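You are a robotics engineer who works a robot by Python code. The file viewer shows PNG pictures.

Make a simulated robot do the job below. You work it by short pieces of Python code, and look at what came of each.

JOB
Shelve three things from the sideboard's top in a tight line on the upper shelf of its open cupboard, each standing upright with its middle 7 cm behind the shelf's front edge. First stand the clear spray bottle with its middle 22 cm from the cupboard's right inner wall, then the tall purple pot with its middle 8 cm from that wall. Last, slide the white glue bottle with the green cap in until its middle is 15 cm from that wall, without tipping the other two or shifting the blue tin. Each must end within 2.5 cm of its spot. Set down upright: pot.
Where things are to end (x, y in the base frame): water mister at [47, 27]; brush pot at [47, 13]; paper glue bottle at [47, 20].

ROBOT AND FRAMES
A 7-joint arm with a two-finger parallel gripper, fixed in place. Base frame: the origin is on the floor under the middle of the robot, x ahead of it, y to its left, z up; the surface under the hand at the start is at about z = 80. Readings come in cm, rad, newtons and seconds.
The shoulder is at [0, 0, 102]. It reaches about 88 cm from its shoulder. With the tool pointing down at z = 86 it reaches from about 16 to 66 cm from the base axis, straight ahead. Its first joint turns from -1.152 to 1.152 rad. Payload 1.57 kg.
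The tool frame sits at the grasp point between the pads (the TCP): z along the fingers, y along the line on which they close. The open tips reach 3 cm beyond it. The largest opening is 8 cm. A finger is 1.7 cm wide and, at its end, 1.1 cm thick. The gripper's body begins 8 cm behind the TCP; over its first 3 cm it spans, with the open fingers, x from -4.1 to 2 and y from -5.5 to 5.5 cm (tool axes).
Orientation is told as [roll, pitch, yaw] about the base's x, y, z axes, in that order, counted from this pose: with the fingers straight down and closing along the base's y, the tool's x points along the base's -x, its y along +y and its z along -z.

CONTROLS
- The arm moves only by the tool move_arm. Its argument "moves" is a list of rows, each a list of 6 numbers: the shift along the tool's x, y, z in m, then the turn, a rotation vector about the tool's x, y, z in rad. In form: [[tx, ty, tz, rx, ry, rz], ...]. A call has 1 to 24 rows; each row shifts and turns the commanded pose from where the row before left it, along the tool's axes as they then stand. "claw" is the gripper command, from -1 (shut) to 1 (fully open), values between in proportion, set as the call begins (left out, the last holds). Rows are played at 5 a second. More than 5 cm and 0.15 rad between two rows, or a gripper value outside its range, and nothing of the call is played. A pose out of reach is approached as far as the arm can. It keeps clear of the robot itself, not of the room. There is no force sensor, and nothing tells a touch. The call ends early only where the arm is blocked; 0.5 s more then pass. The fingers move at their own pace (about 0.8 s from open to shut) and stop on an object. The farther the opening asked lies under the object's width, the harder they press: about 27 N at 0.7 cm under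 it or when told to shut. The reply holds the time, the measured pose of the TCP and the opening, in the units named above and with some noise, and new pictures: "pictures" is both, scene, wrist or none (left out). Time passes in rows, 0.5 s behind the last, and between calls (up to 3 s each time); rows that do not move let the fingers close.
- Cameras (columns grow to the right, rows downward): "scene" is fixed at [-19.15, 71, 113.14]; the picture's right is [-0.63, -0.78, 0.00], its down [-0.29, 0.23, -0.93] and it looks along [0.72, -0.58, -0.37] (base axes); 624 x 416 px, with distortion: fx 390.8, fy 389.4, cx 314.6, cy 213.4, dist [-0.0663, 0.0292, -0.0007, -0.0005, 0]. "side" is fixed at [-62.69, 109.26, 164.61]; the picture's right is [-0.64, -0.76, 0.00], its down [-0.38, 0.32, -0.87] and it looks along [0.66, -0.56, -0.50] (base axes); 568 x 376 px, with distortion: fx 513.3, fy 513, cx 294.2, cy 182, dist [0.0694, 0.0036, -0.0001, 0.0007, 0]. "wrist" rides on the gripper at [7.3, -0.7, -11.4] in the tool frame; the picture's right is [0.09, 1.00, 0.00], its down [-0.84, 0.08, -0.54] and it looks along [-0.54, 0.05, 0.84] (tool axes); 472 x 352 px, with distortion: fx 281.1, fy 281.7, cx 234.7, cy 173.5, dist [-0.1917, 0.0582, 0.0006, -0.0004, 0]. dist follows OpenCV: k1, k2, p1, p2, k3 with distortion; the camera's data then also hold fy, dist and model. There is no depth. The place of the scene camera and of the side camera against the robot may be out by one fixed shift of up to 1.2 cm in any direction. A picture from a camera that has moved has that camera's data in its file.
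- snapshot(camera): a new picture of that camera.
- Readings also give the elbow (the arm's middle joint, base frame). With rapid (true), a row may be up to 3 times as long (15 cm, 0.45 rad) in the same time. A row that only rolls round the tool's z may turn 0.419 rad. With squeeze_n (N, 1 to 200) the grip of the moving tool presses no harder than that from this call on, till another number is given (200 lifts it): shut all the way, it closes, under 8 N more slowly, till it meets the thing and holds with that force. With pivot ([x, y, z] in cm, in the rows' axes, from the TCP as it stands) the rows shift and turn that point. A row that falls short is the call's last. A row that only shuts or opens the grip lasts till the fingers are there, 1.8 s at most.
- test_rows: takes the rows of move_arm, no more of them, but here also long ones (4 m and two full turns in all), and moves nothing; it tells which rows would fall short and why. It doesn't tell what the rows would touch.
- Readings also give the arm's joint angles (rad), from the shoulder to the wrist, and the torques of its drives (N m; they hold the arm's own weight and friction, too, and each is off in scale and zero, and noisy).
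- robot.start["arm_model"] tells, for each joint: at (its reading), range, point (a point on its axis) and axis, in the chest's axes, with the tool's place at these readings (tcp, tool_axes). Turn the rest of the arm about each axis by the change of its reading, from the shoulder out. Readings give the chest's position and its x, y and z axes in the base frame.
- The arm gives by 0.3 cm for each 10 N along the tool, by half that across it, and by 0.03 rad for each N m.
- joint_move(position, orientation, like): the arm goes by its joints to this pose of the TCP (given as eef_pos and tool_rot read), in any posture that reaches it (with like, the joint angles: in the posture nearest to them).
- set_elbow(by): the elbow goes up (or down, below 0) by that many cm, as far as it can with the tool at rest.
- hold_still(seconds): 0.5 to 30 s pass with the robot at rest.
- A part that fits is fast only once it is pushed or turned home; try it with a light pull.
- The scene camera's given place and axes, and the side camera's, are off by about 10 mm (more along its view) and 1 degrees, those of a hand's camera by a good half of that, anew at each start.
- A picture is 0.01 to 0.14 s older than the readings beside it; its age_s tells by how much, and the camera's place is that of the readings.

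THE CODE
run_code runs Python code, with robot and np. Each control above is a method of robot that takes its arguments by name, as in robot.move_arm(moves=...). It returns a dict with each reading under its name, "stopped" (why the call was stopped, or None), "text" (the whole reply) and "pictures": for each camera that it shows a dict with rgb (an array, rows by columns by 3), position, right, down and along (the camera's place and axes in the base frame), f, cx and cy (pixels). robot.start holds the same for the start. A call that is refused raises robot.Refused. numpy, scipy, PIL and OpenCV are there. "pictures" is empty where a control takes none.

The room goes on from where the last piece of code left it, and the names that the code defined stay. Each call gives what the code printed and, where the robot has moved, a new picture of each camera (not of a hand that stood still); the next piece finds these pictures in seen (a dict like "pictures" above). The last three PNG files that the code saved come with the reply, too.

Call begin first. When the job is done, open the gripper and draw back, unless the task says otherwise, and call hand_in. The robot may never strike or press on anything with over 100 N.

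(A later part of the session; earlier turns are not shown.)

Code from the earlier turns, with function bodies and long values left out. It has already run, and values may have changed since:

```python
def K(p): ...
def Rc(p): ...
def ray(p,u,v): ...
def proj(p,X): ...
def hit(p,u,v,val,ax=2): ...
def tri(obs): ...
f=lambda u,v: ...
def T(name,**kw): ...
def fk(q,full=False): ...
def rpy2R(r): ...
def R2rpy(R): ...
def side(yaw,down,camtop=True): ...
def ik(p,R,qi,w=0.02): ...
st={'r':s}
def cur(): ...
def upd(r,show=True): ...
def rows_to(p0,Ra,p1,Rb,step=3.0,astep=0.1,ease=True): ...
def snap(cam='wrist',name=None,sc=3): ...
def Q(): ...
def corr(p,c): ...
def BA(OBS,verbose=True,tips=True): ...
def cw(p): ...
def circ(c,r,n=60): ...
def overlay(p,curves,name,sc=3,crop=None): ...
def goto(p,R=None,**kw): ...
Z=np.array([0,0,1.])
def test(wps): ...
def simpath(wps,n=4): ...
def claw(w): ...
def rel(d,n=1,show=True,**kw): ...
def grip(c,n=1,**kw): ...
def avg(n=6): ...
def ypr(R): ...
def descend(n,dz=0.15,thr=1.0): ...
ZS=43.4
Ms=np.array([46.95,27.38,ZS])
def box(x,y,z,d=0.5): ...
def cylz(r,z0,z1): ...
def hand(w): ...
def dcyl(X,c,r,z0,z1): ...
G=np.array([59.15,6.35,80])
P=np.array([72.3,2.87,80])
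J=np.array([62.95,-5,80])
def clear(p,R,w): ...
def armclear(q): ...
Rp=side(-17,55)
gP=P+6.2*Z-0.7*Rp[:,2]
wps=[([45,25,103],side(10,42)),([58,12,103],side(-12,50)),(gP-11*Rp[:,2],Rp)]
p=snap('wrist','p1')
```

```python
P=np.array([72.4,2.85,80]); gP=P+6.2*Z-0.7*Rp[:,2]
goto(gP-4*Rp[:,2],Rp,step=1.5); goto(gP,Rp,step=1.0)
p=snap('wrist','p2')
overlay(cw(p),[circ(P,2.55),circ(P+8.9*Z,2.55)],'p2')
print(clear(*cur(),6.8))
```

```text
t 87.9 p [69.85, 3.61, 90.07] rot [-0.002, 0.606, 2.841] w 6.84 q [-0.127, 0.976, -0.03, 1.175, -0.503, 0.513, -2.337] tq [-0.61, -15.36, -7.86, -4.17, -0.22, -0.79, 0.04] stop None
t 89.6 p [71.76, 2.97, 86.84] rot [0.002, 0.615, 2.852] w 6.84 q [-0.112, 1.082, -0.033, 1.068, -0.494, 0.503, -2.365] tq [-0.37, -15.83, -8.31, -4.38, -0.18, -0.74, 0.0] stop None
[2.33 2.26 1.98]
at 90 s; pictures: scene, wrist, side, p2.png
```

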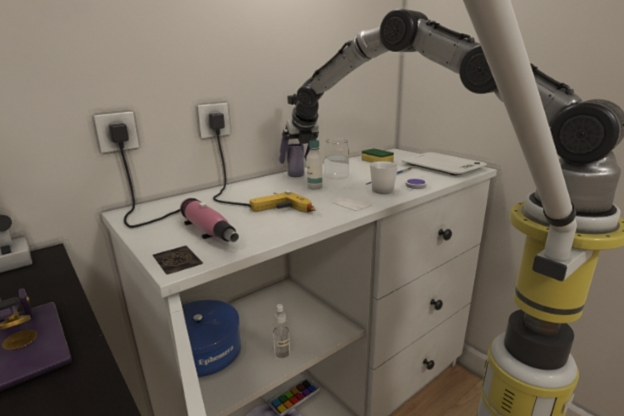

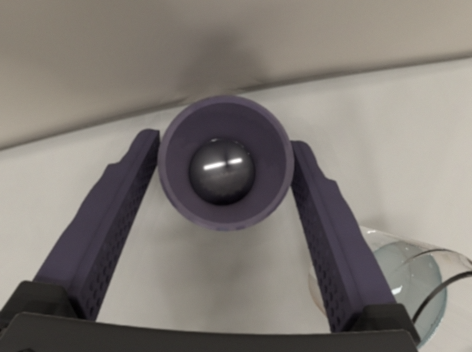

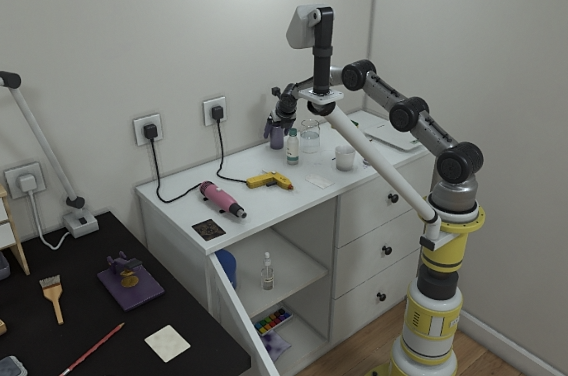

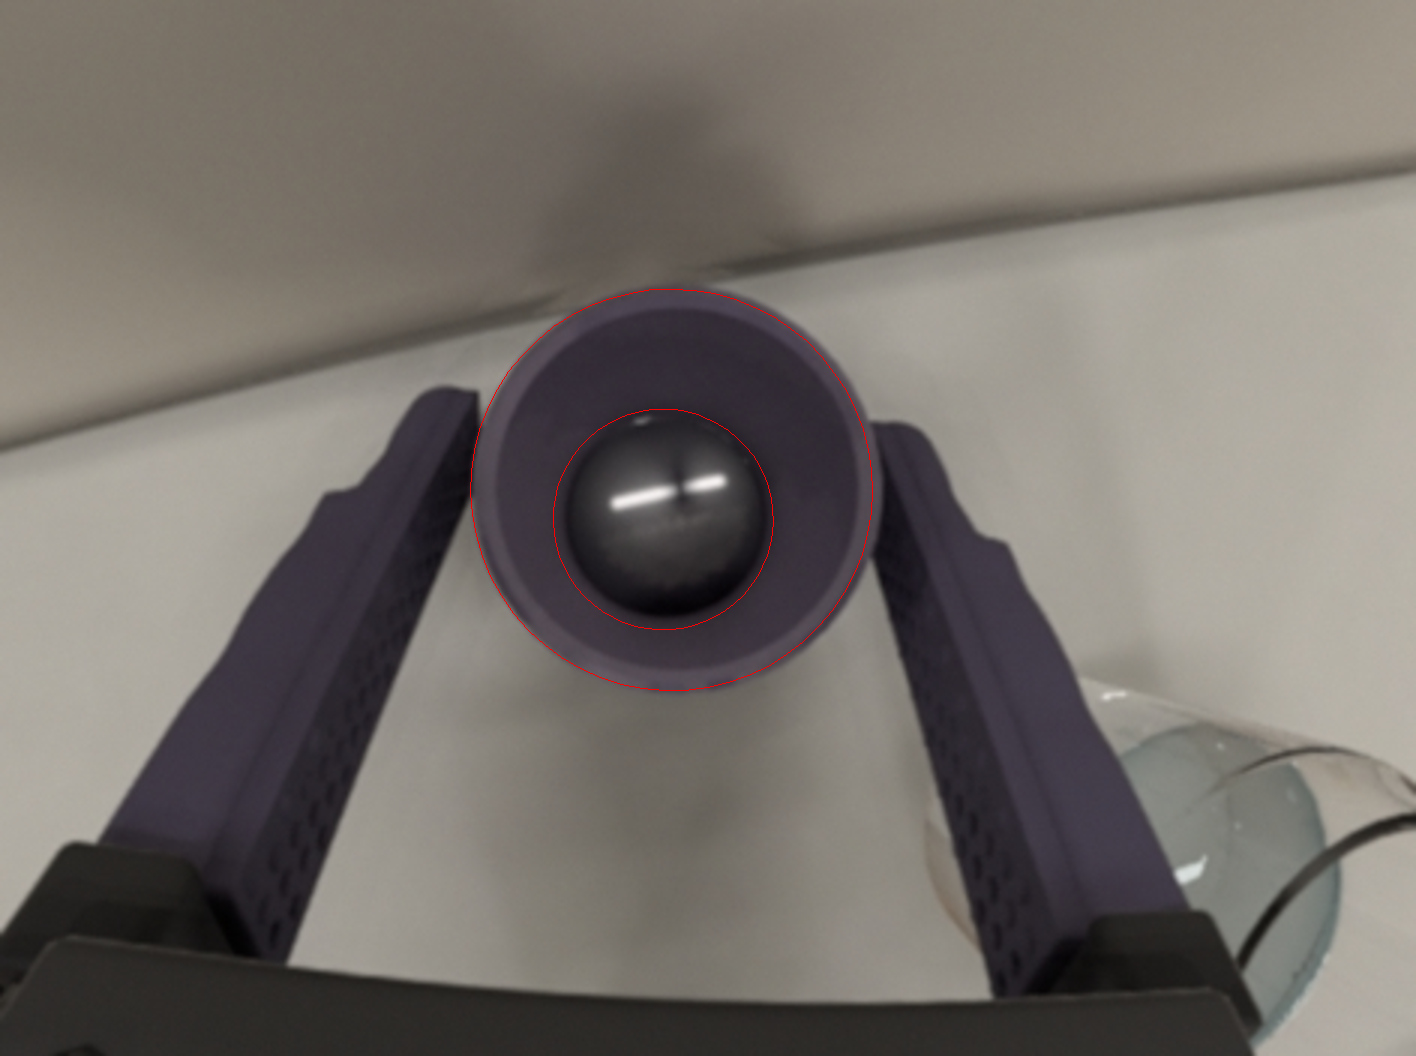

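```python
rel([0.2,-0.05,-0.1])
grip(-1,6,squeeze_n=20)
gp,gR=cur(); print(ypr(gR)); hP=gp[2]-80; offP=gR.T@(P-gp); print(hP,offP)
goto(gp+[-0.3,0.1,3],Rp,step=1.0); snap('wrist','p3')
goto([68.5,4.2,102],Rp,step=2.0); snap('wrist','p4')
```

```text
t 90.2 p [72.16, 2.91, 86.5] rot [0.003, 0.611, 2.849] w 6.84 q [-0.112, 1.093, -0.037, 1.054, -0.489, 0.508, -2.372] tq [-0.65, -15.53, -8.6, -4.68, -0.14, -0.66, -0.06] stop None
t 92.4 p [72.12, 3.01, 86.72] rot [0.001, 0.611, 2.849] w 5.07 q [-0.112, 1.091, -0.037, 1.056, -0.485, 0.51, -2.374] tq [-0.97, -15.72, -8.39, -4.46, -0.14, -0.74, -0.09] stop None
[-16.86  54.99   0.05]
6.719999999999999 [-3.6   0.07  5.68]
t 94.3 p [71.86, 2.98, 89.85] rot [0.001, 0.611, 2.849] w 5.07 q [-0.112, 1.045, -0.052, 1.066, -0.449, 0.553, -2.416] tq [-0.44, -17.36, -8.64, -5.0, -0.24, -1.14, 0.0] stop None
t 96.6 p [68.5, 4.4, 102.07] rot [0.004, 0.613, 2.844] w 5.07 q [-0.143, 0.841, -0.099, 1.131, -0.379, 0.74, -2.485] tq [-0.93, -14.99, -8.62, -5.57, -0.18, -0.91, -0.1] stop None
at 97 s; pictures: scene, wrist, side, p3.png, p4.png
```

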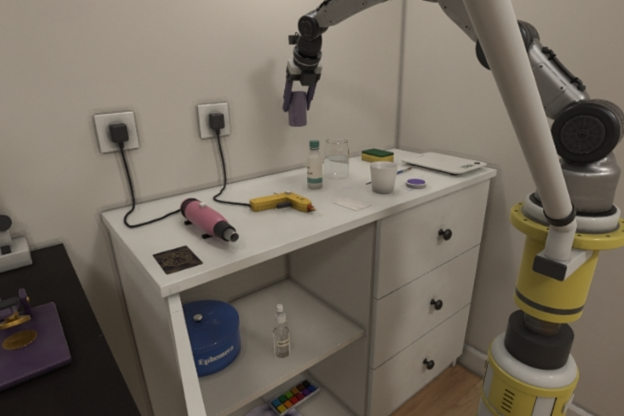

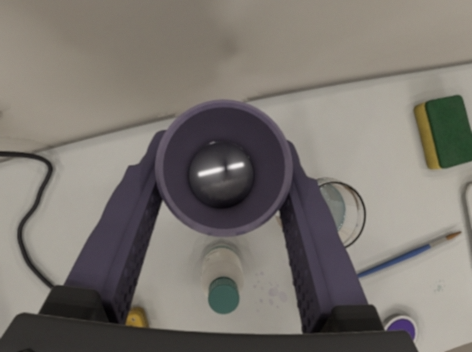

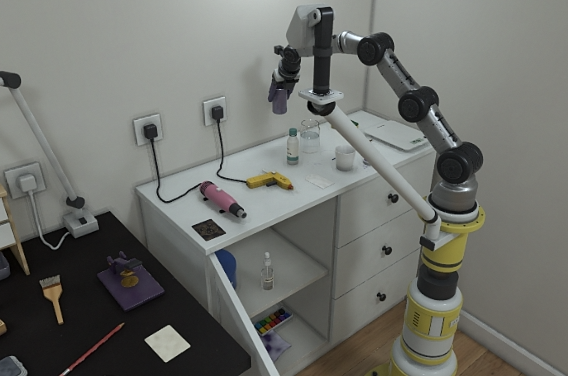

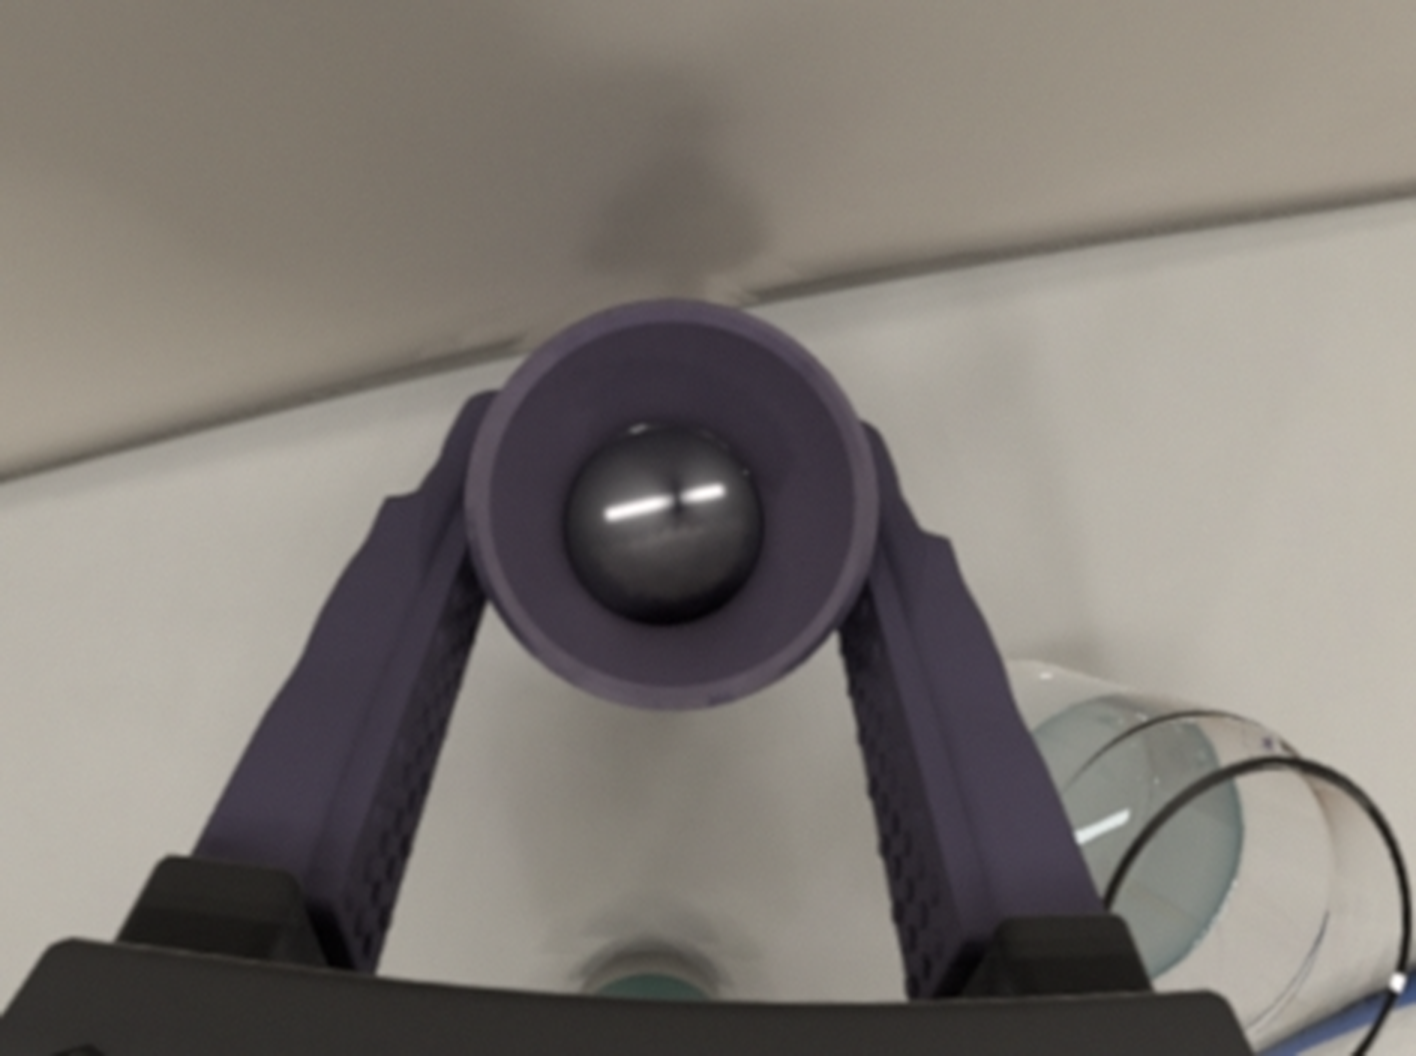

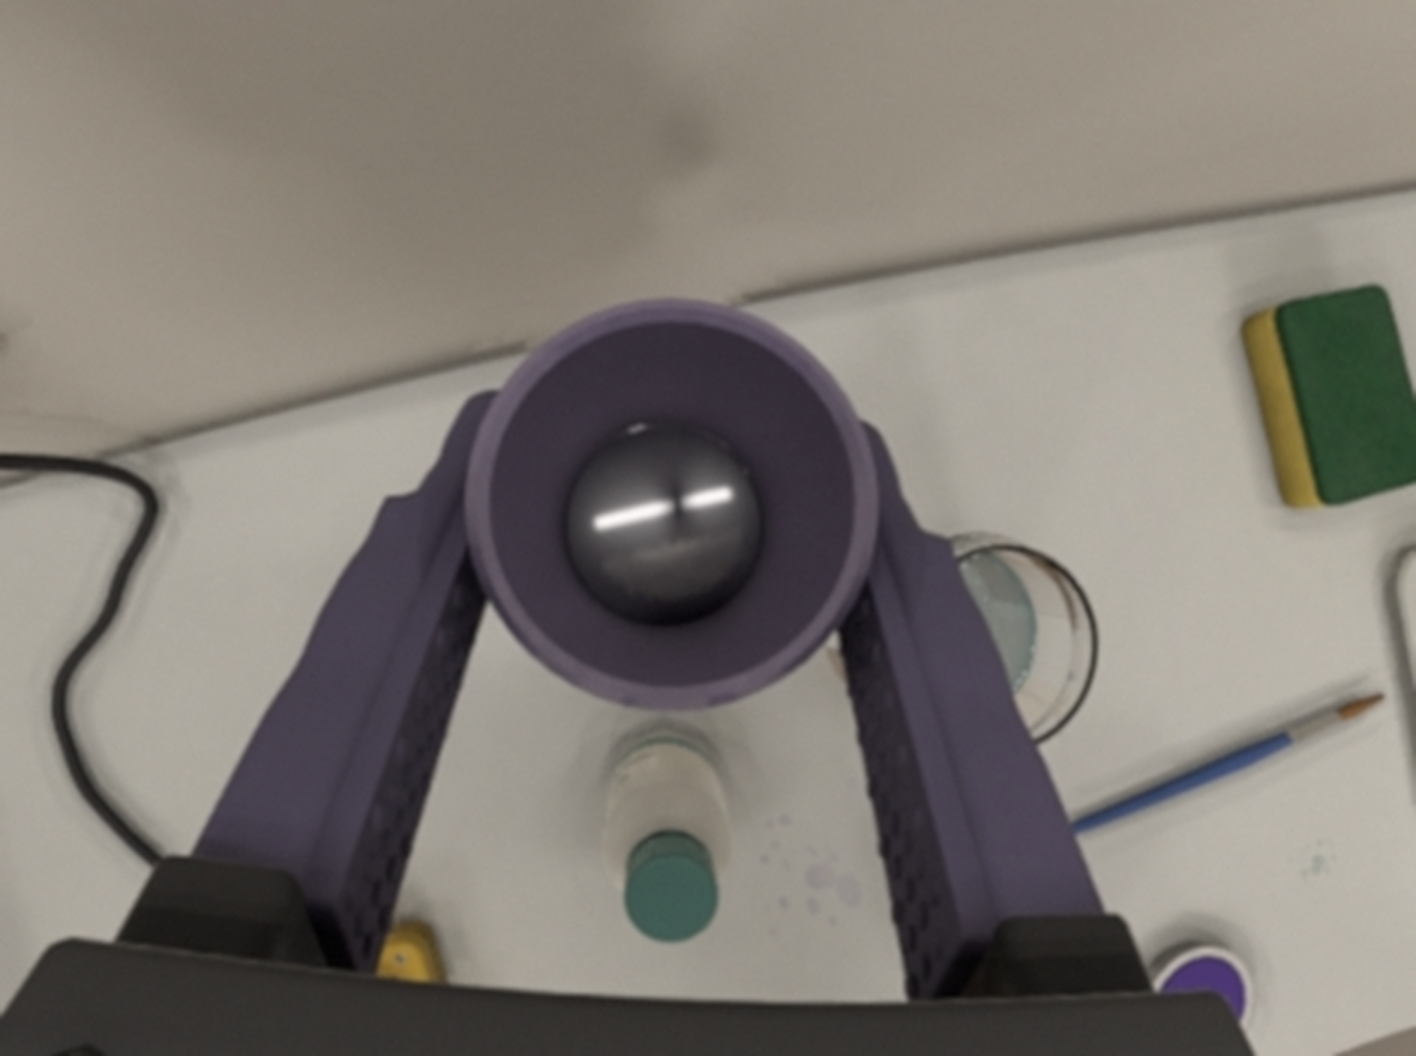

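```python
Rq=side(5,55); P2=np.array([46,31.5,80]); gq=P2-Rq@offP
wps=[([60,17,102],side(-8,55)),(gq+12*Z,Rq),(gq+1.0*Z,Rq)]
simpath(wps)
for p_,R_ in wps: goto(p_,R_,step=2.2)
p=snap('wrist','p5')
overlay(cw(p),[circ(P2,2.55),circ(P2,5.2)],'p5')
```

```text
[ 60.  17. 102.] q [-0.38  0.63 -0.03  1.43 -0.51  0.62 -2.28] e 0.0 elb [ 22.09   8.74 130.5 ] wr [ 47.45  18.76 120.1 ]
[45.68 31.54 98.72] q [-0.74  0.46  0.09  1.69 -0.78  0.52 -1.87] e 0.0 elb [ 15.04  13.86 132.71] wr [ 33.05  30.43 116.82]
[45.68 31.54 87.72] q [-0.74  0.53  0.36  1.62 -1.24  0.38 -1.36] e 0.0 elb [ 18.68  17.2  127.5 ] wr [ 33.05  30.43 105.82]
t 99.1 p [59.98, 16.85, 101.71] rot [0.0, 0.609, 3.001] w 5.07 q [-0.374, 0.625, -0.009, 1.424, -0.506, 0.618, -2.283] tq [-0.57, -12.99, -7.95, -5.21, -0.22, -1.03, 0.02] stop None
t 102.0 p [45.8, 31.54, 98.65] rot [0.0, 0.614, -3.056] w 5.07 q [-0.745, 0.447, 0.126, 1.67, -0.784, 0.524, -1.866] tq [-0.25, -12.07, -7.59, -4.98, -0.18, -0.61, -0.08] stop None
t 103.9 p [45.46, 31.79, 87.95] rot [-0.001, 0.612, -3.059] w 5.07 q [-0.752, 0.602, 0.201, 1.721, -1.285, 0.379, -1.306] tq [-1.13, -13.45, -7.39, -4.32, -0.28, 0.13, 0.0] stop None
!! off by [-0.22  0.25  0.23] 52, 0.602, 0.201, 1.721, -1.285, 0.379, -1.306]
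joint torques: [-1.13, -13.45, -7.39, -4.32, -0.28, 0.13, 0.0]
elbow: [18.78, 17.61, 128.0]
joints allow a turn about the tool's z of: [5.061, -1.745]
chest position: [-0.01, 0.07, 101.98]
chest axes: [[1.0, 0.0, 0.0], [0.0, 1.0, 0.0], [0.0, 0.0, 1.0]]
at 104 s; pictures: scene, wrist, side, p5.png
```

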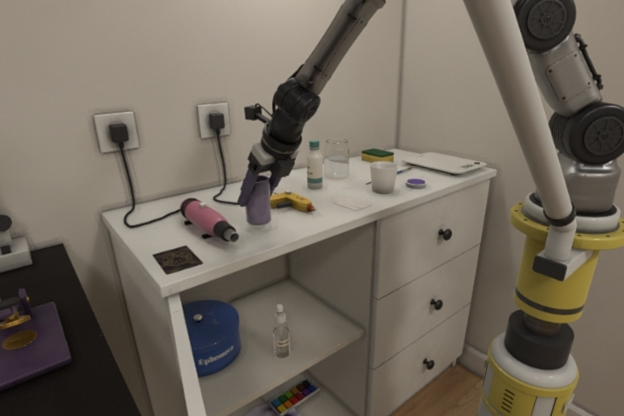

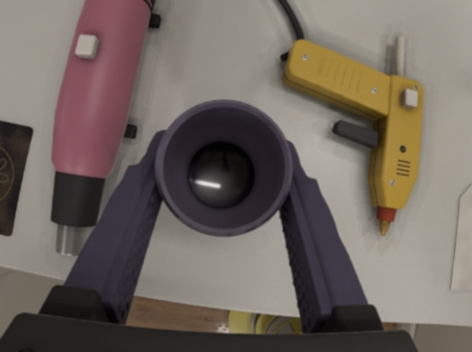

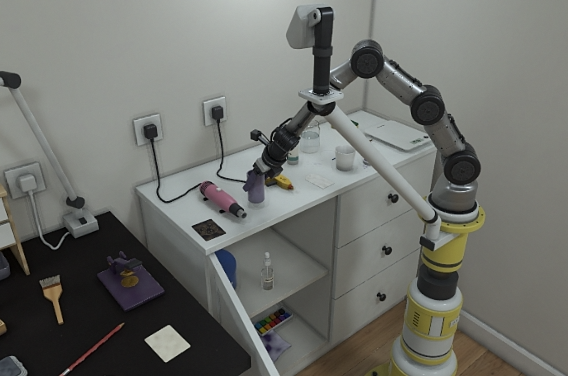

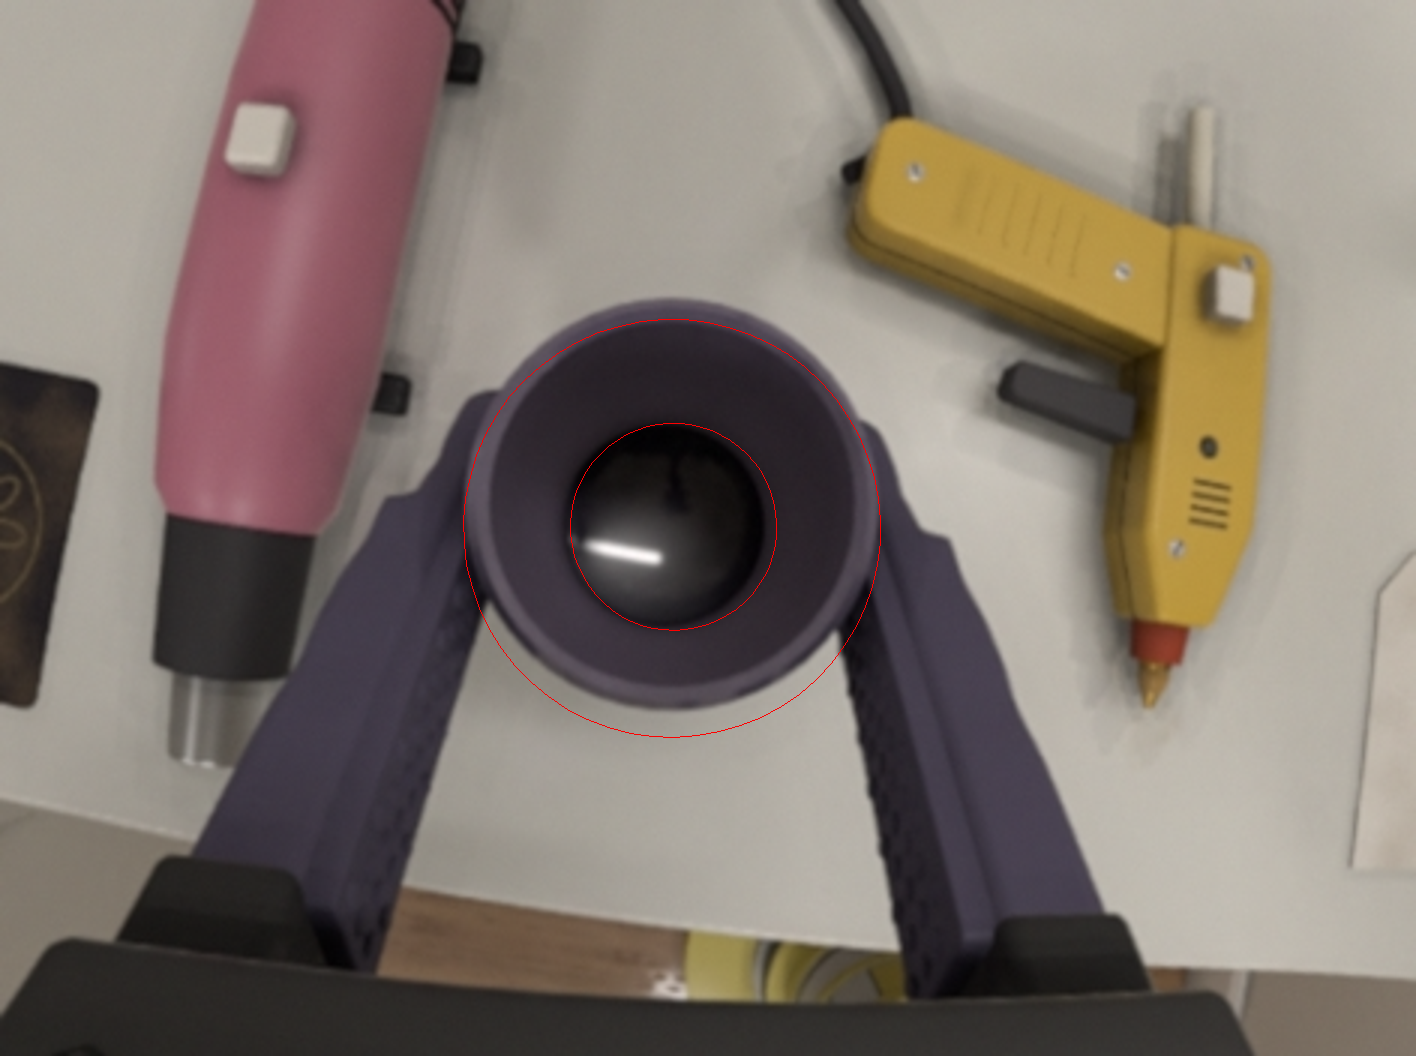

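```python
def descend(n,dz=0.12,zmin=0):
    T=[]
    for i in range(n):
        r=rel([0,0,-dz],show=False); t=np.array(r['joint torques']); T.append(t)
        m=t[1]+t[2]+t[3]; base=np.median([a[1]+a[2]+a[3] for a in T[:-1]]) if len(T)>1 else m
        print(i,r['eef_pos'],t,round(m-base,2),r['gripper_width'])
        if len(T)>=3 and m-base>2.2: print('touch'); return True
        if r['eef_pos'][2]<zmin: print('zmin'); return False
rel([0,-0.3,-0.65],2)
descend(9,zmin=86.4)
gp,gR=avg(2); P2=gp+gR@offP; print(P2)
```

```text
t 104.6 p [45.62, 31.44, 87.25] rot [-0.001, 0.612, -3.059] w 5.07 q [-0.744, 0.599, 0.227, 1.716, -1.333, 0.37, -1.26] tq [-0.56, -12.71, -7.37, -4.04, -0.22, 0.16, 0.01] stop None
0 [45.49, 31.39, 87.1] [ -0.45 -13.07  -7.26  -4.07  -0.2    0.17  -0.02] 0.0 5.07
1 [45.54, 31.24, 87.05] [ -0.84 -12.67  -7.33  -4.06  -0.23   0.34  -0.03] 0.34 5.07
2 [45.66, 31.34, 86.92] [ -0.68 -12.77  -7.34  -4.3   -0.29   0.24   0.02] -0.18 5.07
3 [45.57, 31.32, 86.74] [ -0.4  -12.48  -7.65  -4.22  -0.14   0.21  -0.11] 0.05 5.07
4 [45.45, 31.37, 86.71] [ -1.04 -12.23  -6.95  -3.89  -0.23   0.3    0.06] 1.3 5.07
5 [45.45, 31.38, 86.71] [ -0.51 -10.31  -6.44  -3.17  -0.07   0.05   0.02] 4.43 5.07
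touch
avg [45.45 31.38 86.71] sd [0. 0. 0.] tq [ -0.75 -10.52  -5.66  -2.81  -0.07  -0.06   0.06]
[45.79 31.35 79.99]
at 108 s; pictures: scene, wrist, side
```

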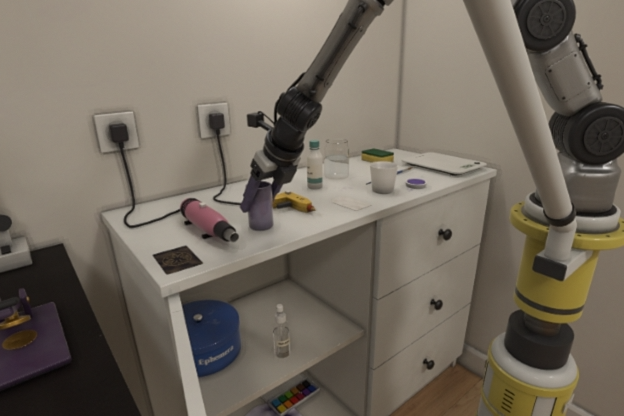

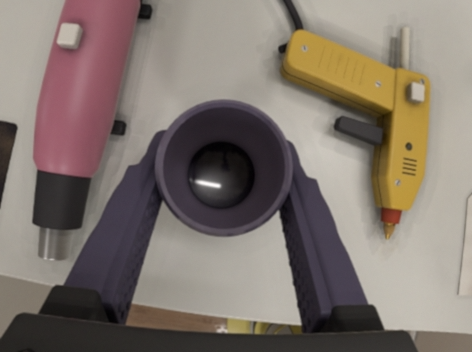

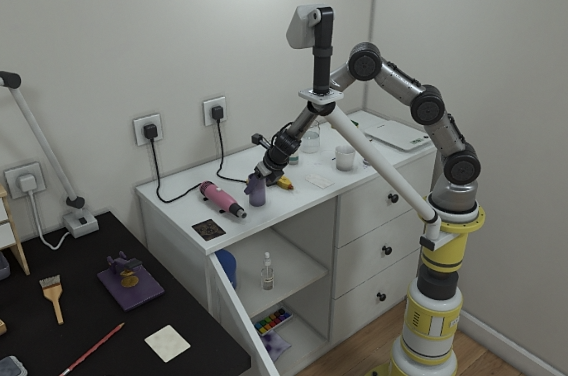

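```python
grip(claw(5.6),3); grip(claw(7.4),3)
Rr=side(5,35); gr=P2+6.3*Z
simpath([(gr,Rr)])
goto(gr,Rr,step=1,astep=0.05)
p=snap('wrist','p6')
overlay(cw(p),[circ(P2,2.55),circ(P2+8.9*Z,2.57)],'p6')
```

```text
t 109.0 p [45.43, 31.23, 86.56] rot [-0.001, 0.614, -3.057] w 5.57 q [-0.744, 0.602, 0.253, 1.705, -1.379, 0.368, -1.211] tq [-0.7, -11.55, -6.61, -3.32, -0.14, 0.14, -0.01] stop None
t 110.0 p [45.43, 31.23, 86.57] rot [-0.001, 0.614, -3.057] w 7.38 q [-0.744, 0.602, 0.253, 1.705, -1.379, 0.368, -1.211] tq [-0.63, -11.48, -6.55, -3.18, -0.1, 0.17, 0.01] stop None
[45.79 31.35 86.29] q [-0.82  0.44  0.68  1.58 -2.08  0.68 -0.47] e 0.0 elb [ 17.61  18.89 124.07] wr [27.75 29.77 98.97]
t 112.2 p [46.06, 31.55, 86.44] rot [0.003, 0.951, -3.051] w 7.38 q [-0.817, 0.45, 0.665, 1.58, -2.072, 0.667, -0.487] tq [-0.87, -10.81, -6.75, -3.37, -0.24, 0.96, 0.03] stop None
at 112 s; pictures: scene, wrist, side, p6.png
```

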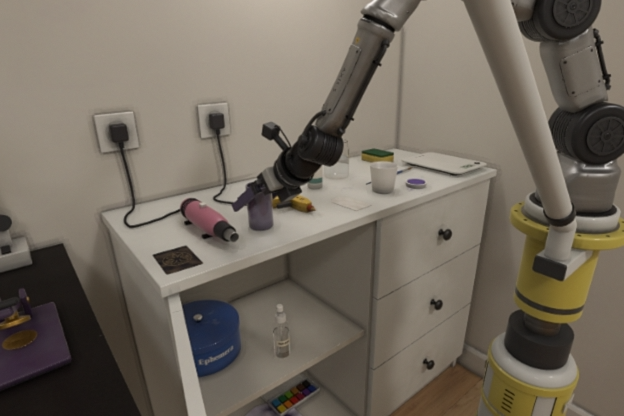

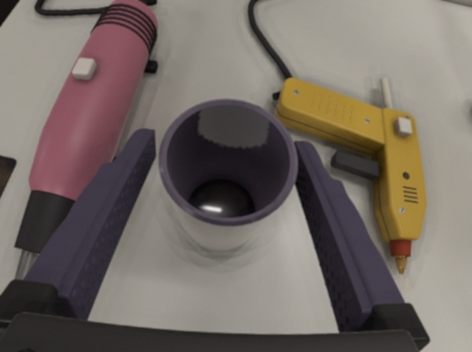

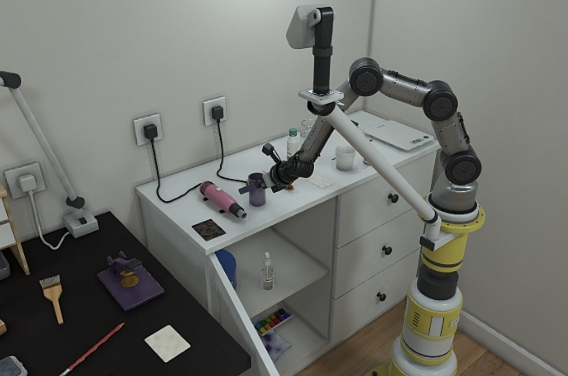

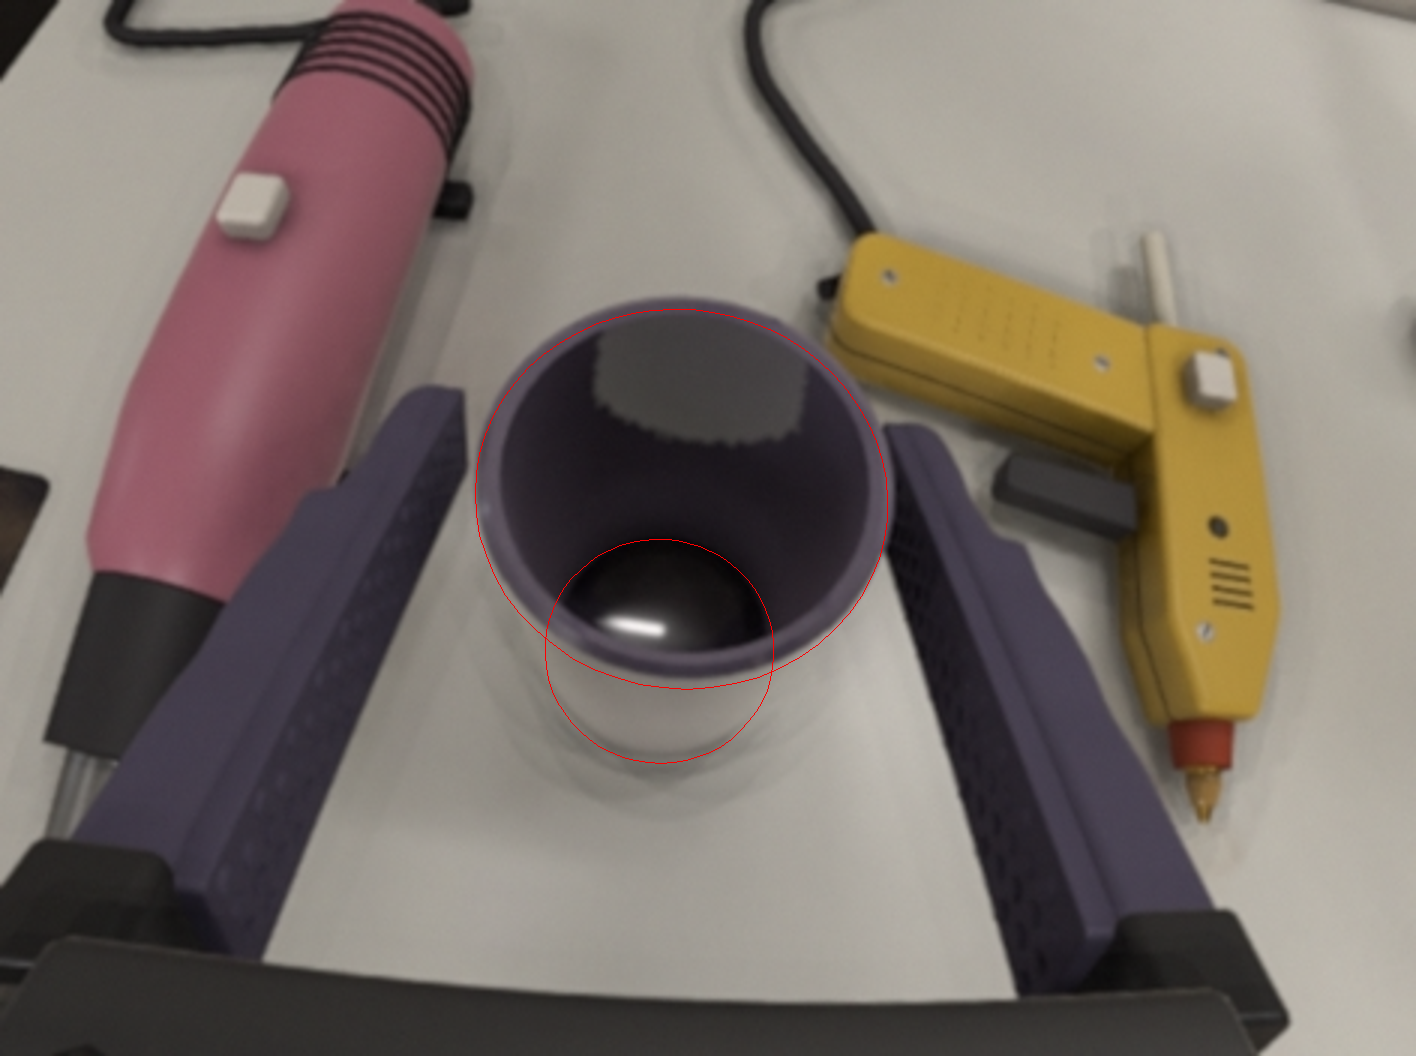

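```python
P2=P2+[0.12,0.03,0]
rel([-0.1,-0.15,-0.05])
grip(-1,6,squeeze_n=20)
gp,gR=cur(); print(ypr(gR)); hP=gp[2]-80; offP=gR.T@(P2-gp); print(hP,offP)
goto(gp+3*Z,Rr,step=1.0); snap('wrist','p7')
Rs=side(-4,35); Ps=np.array([47,12.5,ZS]); gs=Ps-Rs@offP
wps=[([44,31.5,97],side(8,35)),([28,33,97],side(32,35)),([28,33,61],side(32,35)),([34,20,59],side(8,35)),([38,13.3,55.5],Rs),(gs+2*Z,Rs)]
simpath(wps); test(wps)
```

```text
t 112.6 p [45.78, 31.36, 86.16] rot [0.003, 0.95, -3.048] w 7.38 q [-0.817, 0.449, 0.672, 1.581, -2.079, 0.67, -0.476] tq [-0.57, -11.43, -6.73, -3.06, -0.18, 0.93, 0.04] stop None
t 114.8 p [45.77, 31.33, 86.14] rot [-0.007, 0.955, -3.058] w 5.05 q [-0.817, 0.447, 0.679, 1.58, -2.087, 0.674, -0.464] tq [-0.65, -10.89, -6.85, -2.97, -0.15, 0.93, 0.01] stop None
[ 5.28 35.28 -0.23]
6.140000000000001 [-4.94 -0.01  3.67]
t 116.3 p [45.79, 31.25, 88.99] rot [0.006, 0.959, -3.047] w 5.05 q [-0.819, 0.4, 0.635, 1.62, -2.025, 0.656, -0.546] tq [-0.41, -12.06, -7.64, -3.75, -0.31, 1.23, -0.05] stop None
[44.  31.5 97. ] q [-0.84  0.25  0.51  1.75 -1.87  0.58 -0.77] e 0.0 elb [ 12.98  14.44 131.33] wr [ 26.07  28.98 109.67]
[28. 33. 97.] q [-1.08 -0.14  0.75  2.04 -2.29  0.57 -0.45] e 0.0 elb [  4.87   9.02 133.84] wr [ 12.65  23.41 109.67]
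[28. 33. 61.] q [-1.08  0.85  1.23  1.23 -2.67  1.11  0.09] e 0.0 elb [ 13.59  25.15 102.79] wr [12.65 23.41 73.67]
[34. 20. 59.] q [-0.83  0.9   1.27  1.21 -2.54  1.16  0.17] e 0.0 elb [ 19.    20.67 100.53] wr [16.07 17.48 71.67]
[38.  13.3 55.5] q [-0.63  1.05  1.22  1.09 -2.52  1.14  0.16] e 0.0 elb [22.84 16.68 97.13] wr [19.94 14.56 68.17]
[46.83 12.5  51.55] q [-0.45  1.26  1.03  0.87 -2.63  0.98  0.01] e 0.0 elb [26.73 12.79 93.32] wr [28.77 13.77 64.22]
every row is in reach
at 116 s; pictures: scene, wrist, side, p7.png
```

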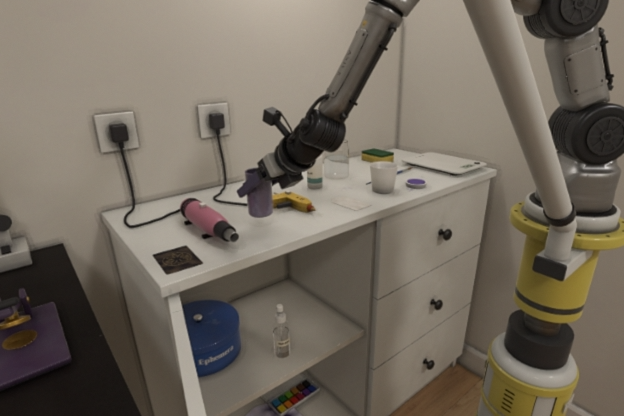

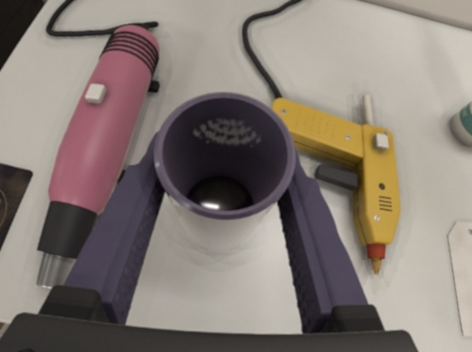

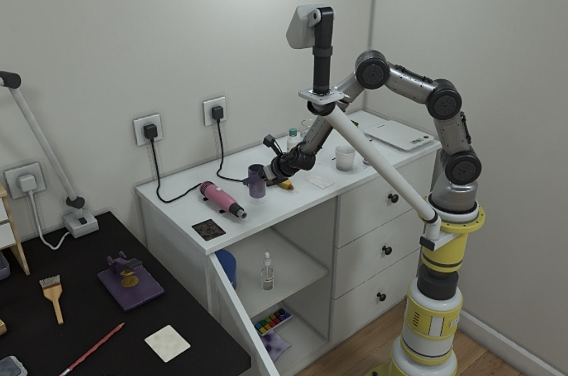

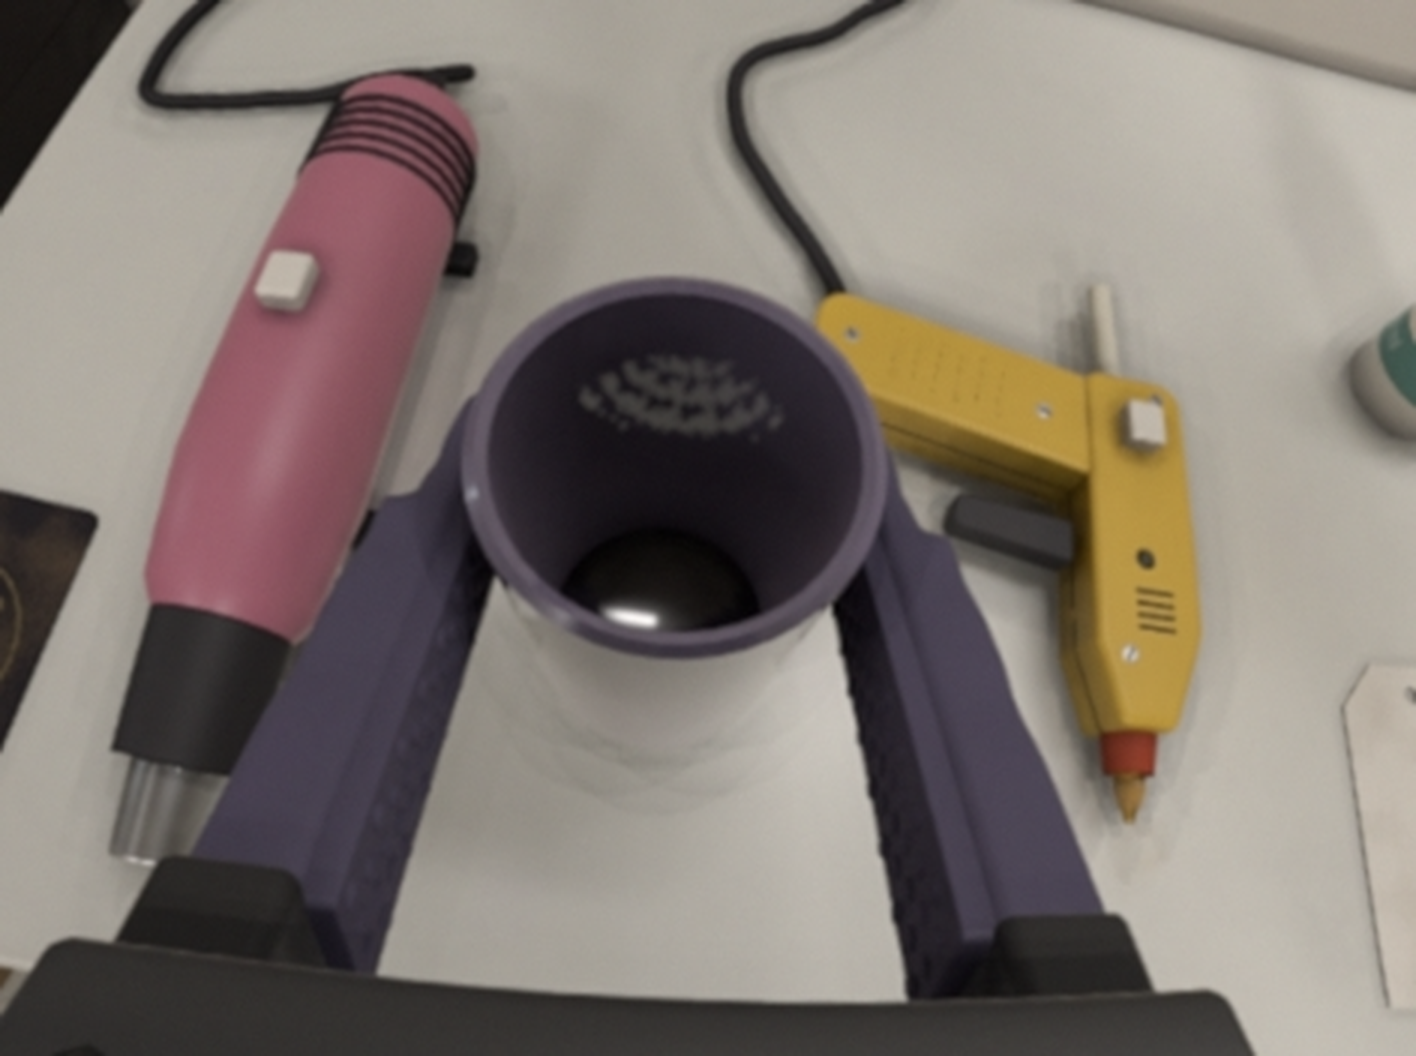

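```python
for p_,R_ in wps[:-1]: goto(p_,R_,step=2.3)
print('arm clear',armclear(Q()), st['r']['elbow'])
p=snap('wrist','p8')
overlay(cw(p),[circ(Ps,2.55),circ(Ms,2.1),np.array([[x,5,ZS] for x in np.linspace(40,75,20)]),np.array([[40.1,y,ZS] for y in np.linspace(5,40,20)]),np.array([[38,5,z] for z in np.linspace(30,62,20)])],'p8')
```

```text
t 118.1 p [43.97, 31.53, 97.11] rot [0.007, 0.957, -2.995] w 5.05 q [-0.84, 0.251, 0.504, 1.742, -1.855, 0.583, -0.785] tq [-0.28, -10.26, -7.99, -4.93, -0.34, 1.02, 0.04] stop None
t 120.5 p [28.09, 33.04, 96.95] rot [-0.005, 0.968, -2.591] w 5.05 q [-1.079, -0.157, 0.778, 2.025, -2.288, 0.576, -0.449] tq [-0.21, -6.87, -7.06, -4.11, -0.13, 1.27, -0.06] stop None
t 124.8 p [27.97, 32.89, 61.1] rot [0.002, 0.959, -2.582] w 5.05 q [-1.079, 0.801, 1.309, 1.169, -2.662, 1.079, 0.075] tq [-0.51, -10.39, -4.72, -1.34, -0.01, 1.43, -0.06] stop None
t 127.2 p [33.99, 19.96, 59.03] rot [0.006, 0.957, -2.997] w 5.05 q [-0.827, 0.862, 1.342, 1.154, -2.531, 1.131, 0.148] tq [-0.21, -9.77, -3.44, -0.88, 0.05, 1.67, 0.03] stop None
t 128.9 p [37.84, 13.52, 55.47] rot [0.001, 0.958, 3.07] w 5.05 q [-0.644, 1.016, 1.29, 1.031, -2.498, 1.11, 0.141] tq [-0.51, -10.18, -3.2, -0.97, 0.07, 1.58, 0.03] stop None
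arm clear 14.235196760523586 [22.16, 16.62, 97.12]
at 129 s; pictures: scene, wrist, side, p8.png
```

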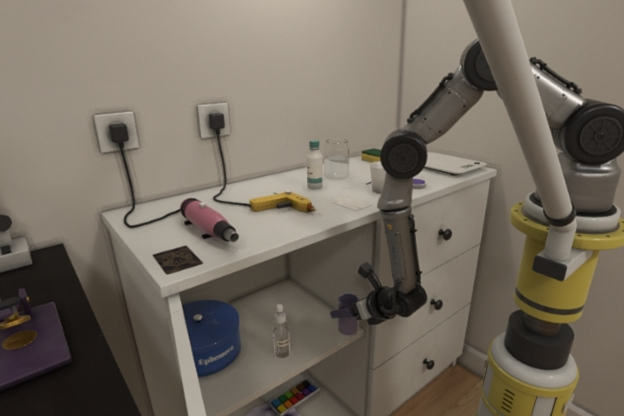

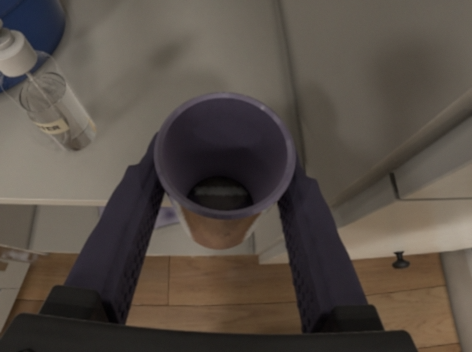

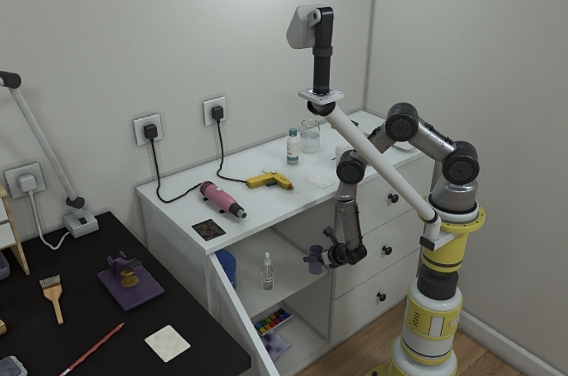

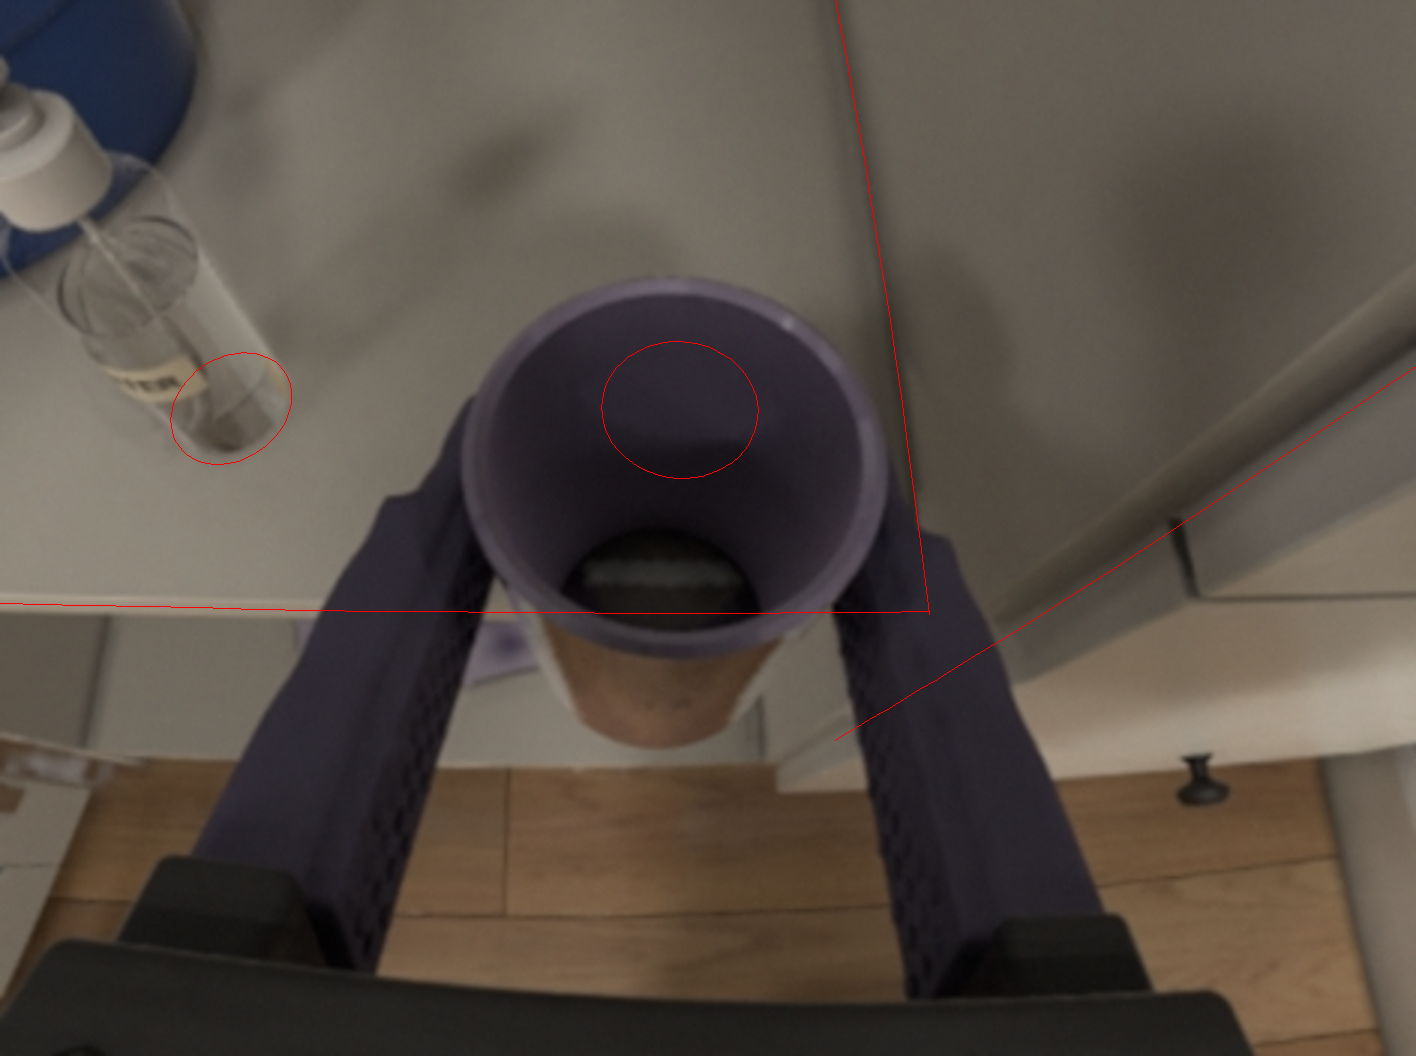

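```python
Ps=np.array([47.05,12.65,ZS]); gs=Ps-Rs@offP
goto(gs+2*Z,Rs,step=1.5); print('arm clear',armclear(Q()))
goto(gs+0.6*Z,Rs,step=0.6); print(ypr(cur()[1]))
descend(10,zmin=gs[2]-0.35)
gp,gR=avg(2); Ps=gp+gR@offP; print(Ps,'arm clear',armclear(Q()))
```

```text
t 131.4 p [47.08, 12.56, 51.62] rot [0.002, 0.957, 3.08] w 5.05 q [-0.438, 1.239, 1.082, 0.812, -2.637, 0.951, -0.005] tq [-0.86, -11.91, -4.29, -2.1, 0.08, 1.58, 0.01] stop None
arm clear 6.9946637800773885
t 132.9 p [46.86, 12.56, 50.18] rot [-0.012, 0.964, 3.06] w 5.05 q [-0.447, 1.302, 1.061, 0.771, -2.625, 0.956, 0.003] tq [-0.11, -11.41, -4.68, -1.88, -0.05, 1.4, -0.09] stop None
[-3.84 34.76 -0.39]
0 [46.84, 12.48, 49.93] [ -0.6  -11.93  -4.27  -2.25   0.     1.57  -0.04] 0.0 5.05
1 [46.9, 12.61, 49.68] [ -0.8  -12.01  -4.32  -1.88   0.02   1.43  -0.04] 0.24 5.05
2 [46.83, 12.59, 49.64] [ -0.75 -11.78  -4.76  -1.95  -0.01   1.59   0.  ] -0.16 5.05
3 [46.76, 12.58, 49.51] [ -0.65 -11.75  -4.6   -2.28   0.     1.46  -0.04] -0.18 5.05
4 [46.79, 12.59, 49.49] [-1.66 -9.31 -2.83 -1.27 -0.09  0.26  0.17] 5.06 5.05
touch
avg [46.79 12.6  49.5 ] sd [0. 0. 0.] tq [-1.27 -9.82 -3.19 -1.06 -0.12  0.21  0.12]
[47.   12.62 43.35] arm clear 7.497088936368005
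at 136 s; pictures: scene, wrist, side
```

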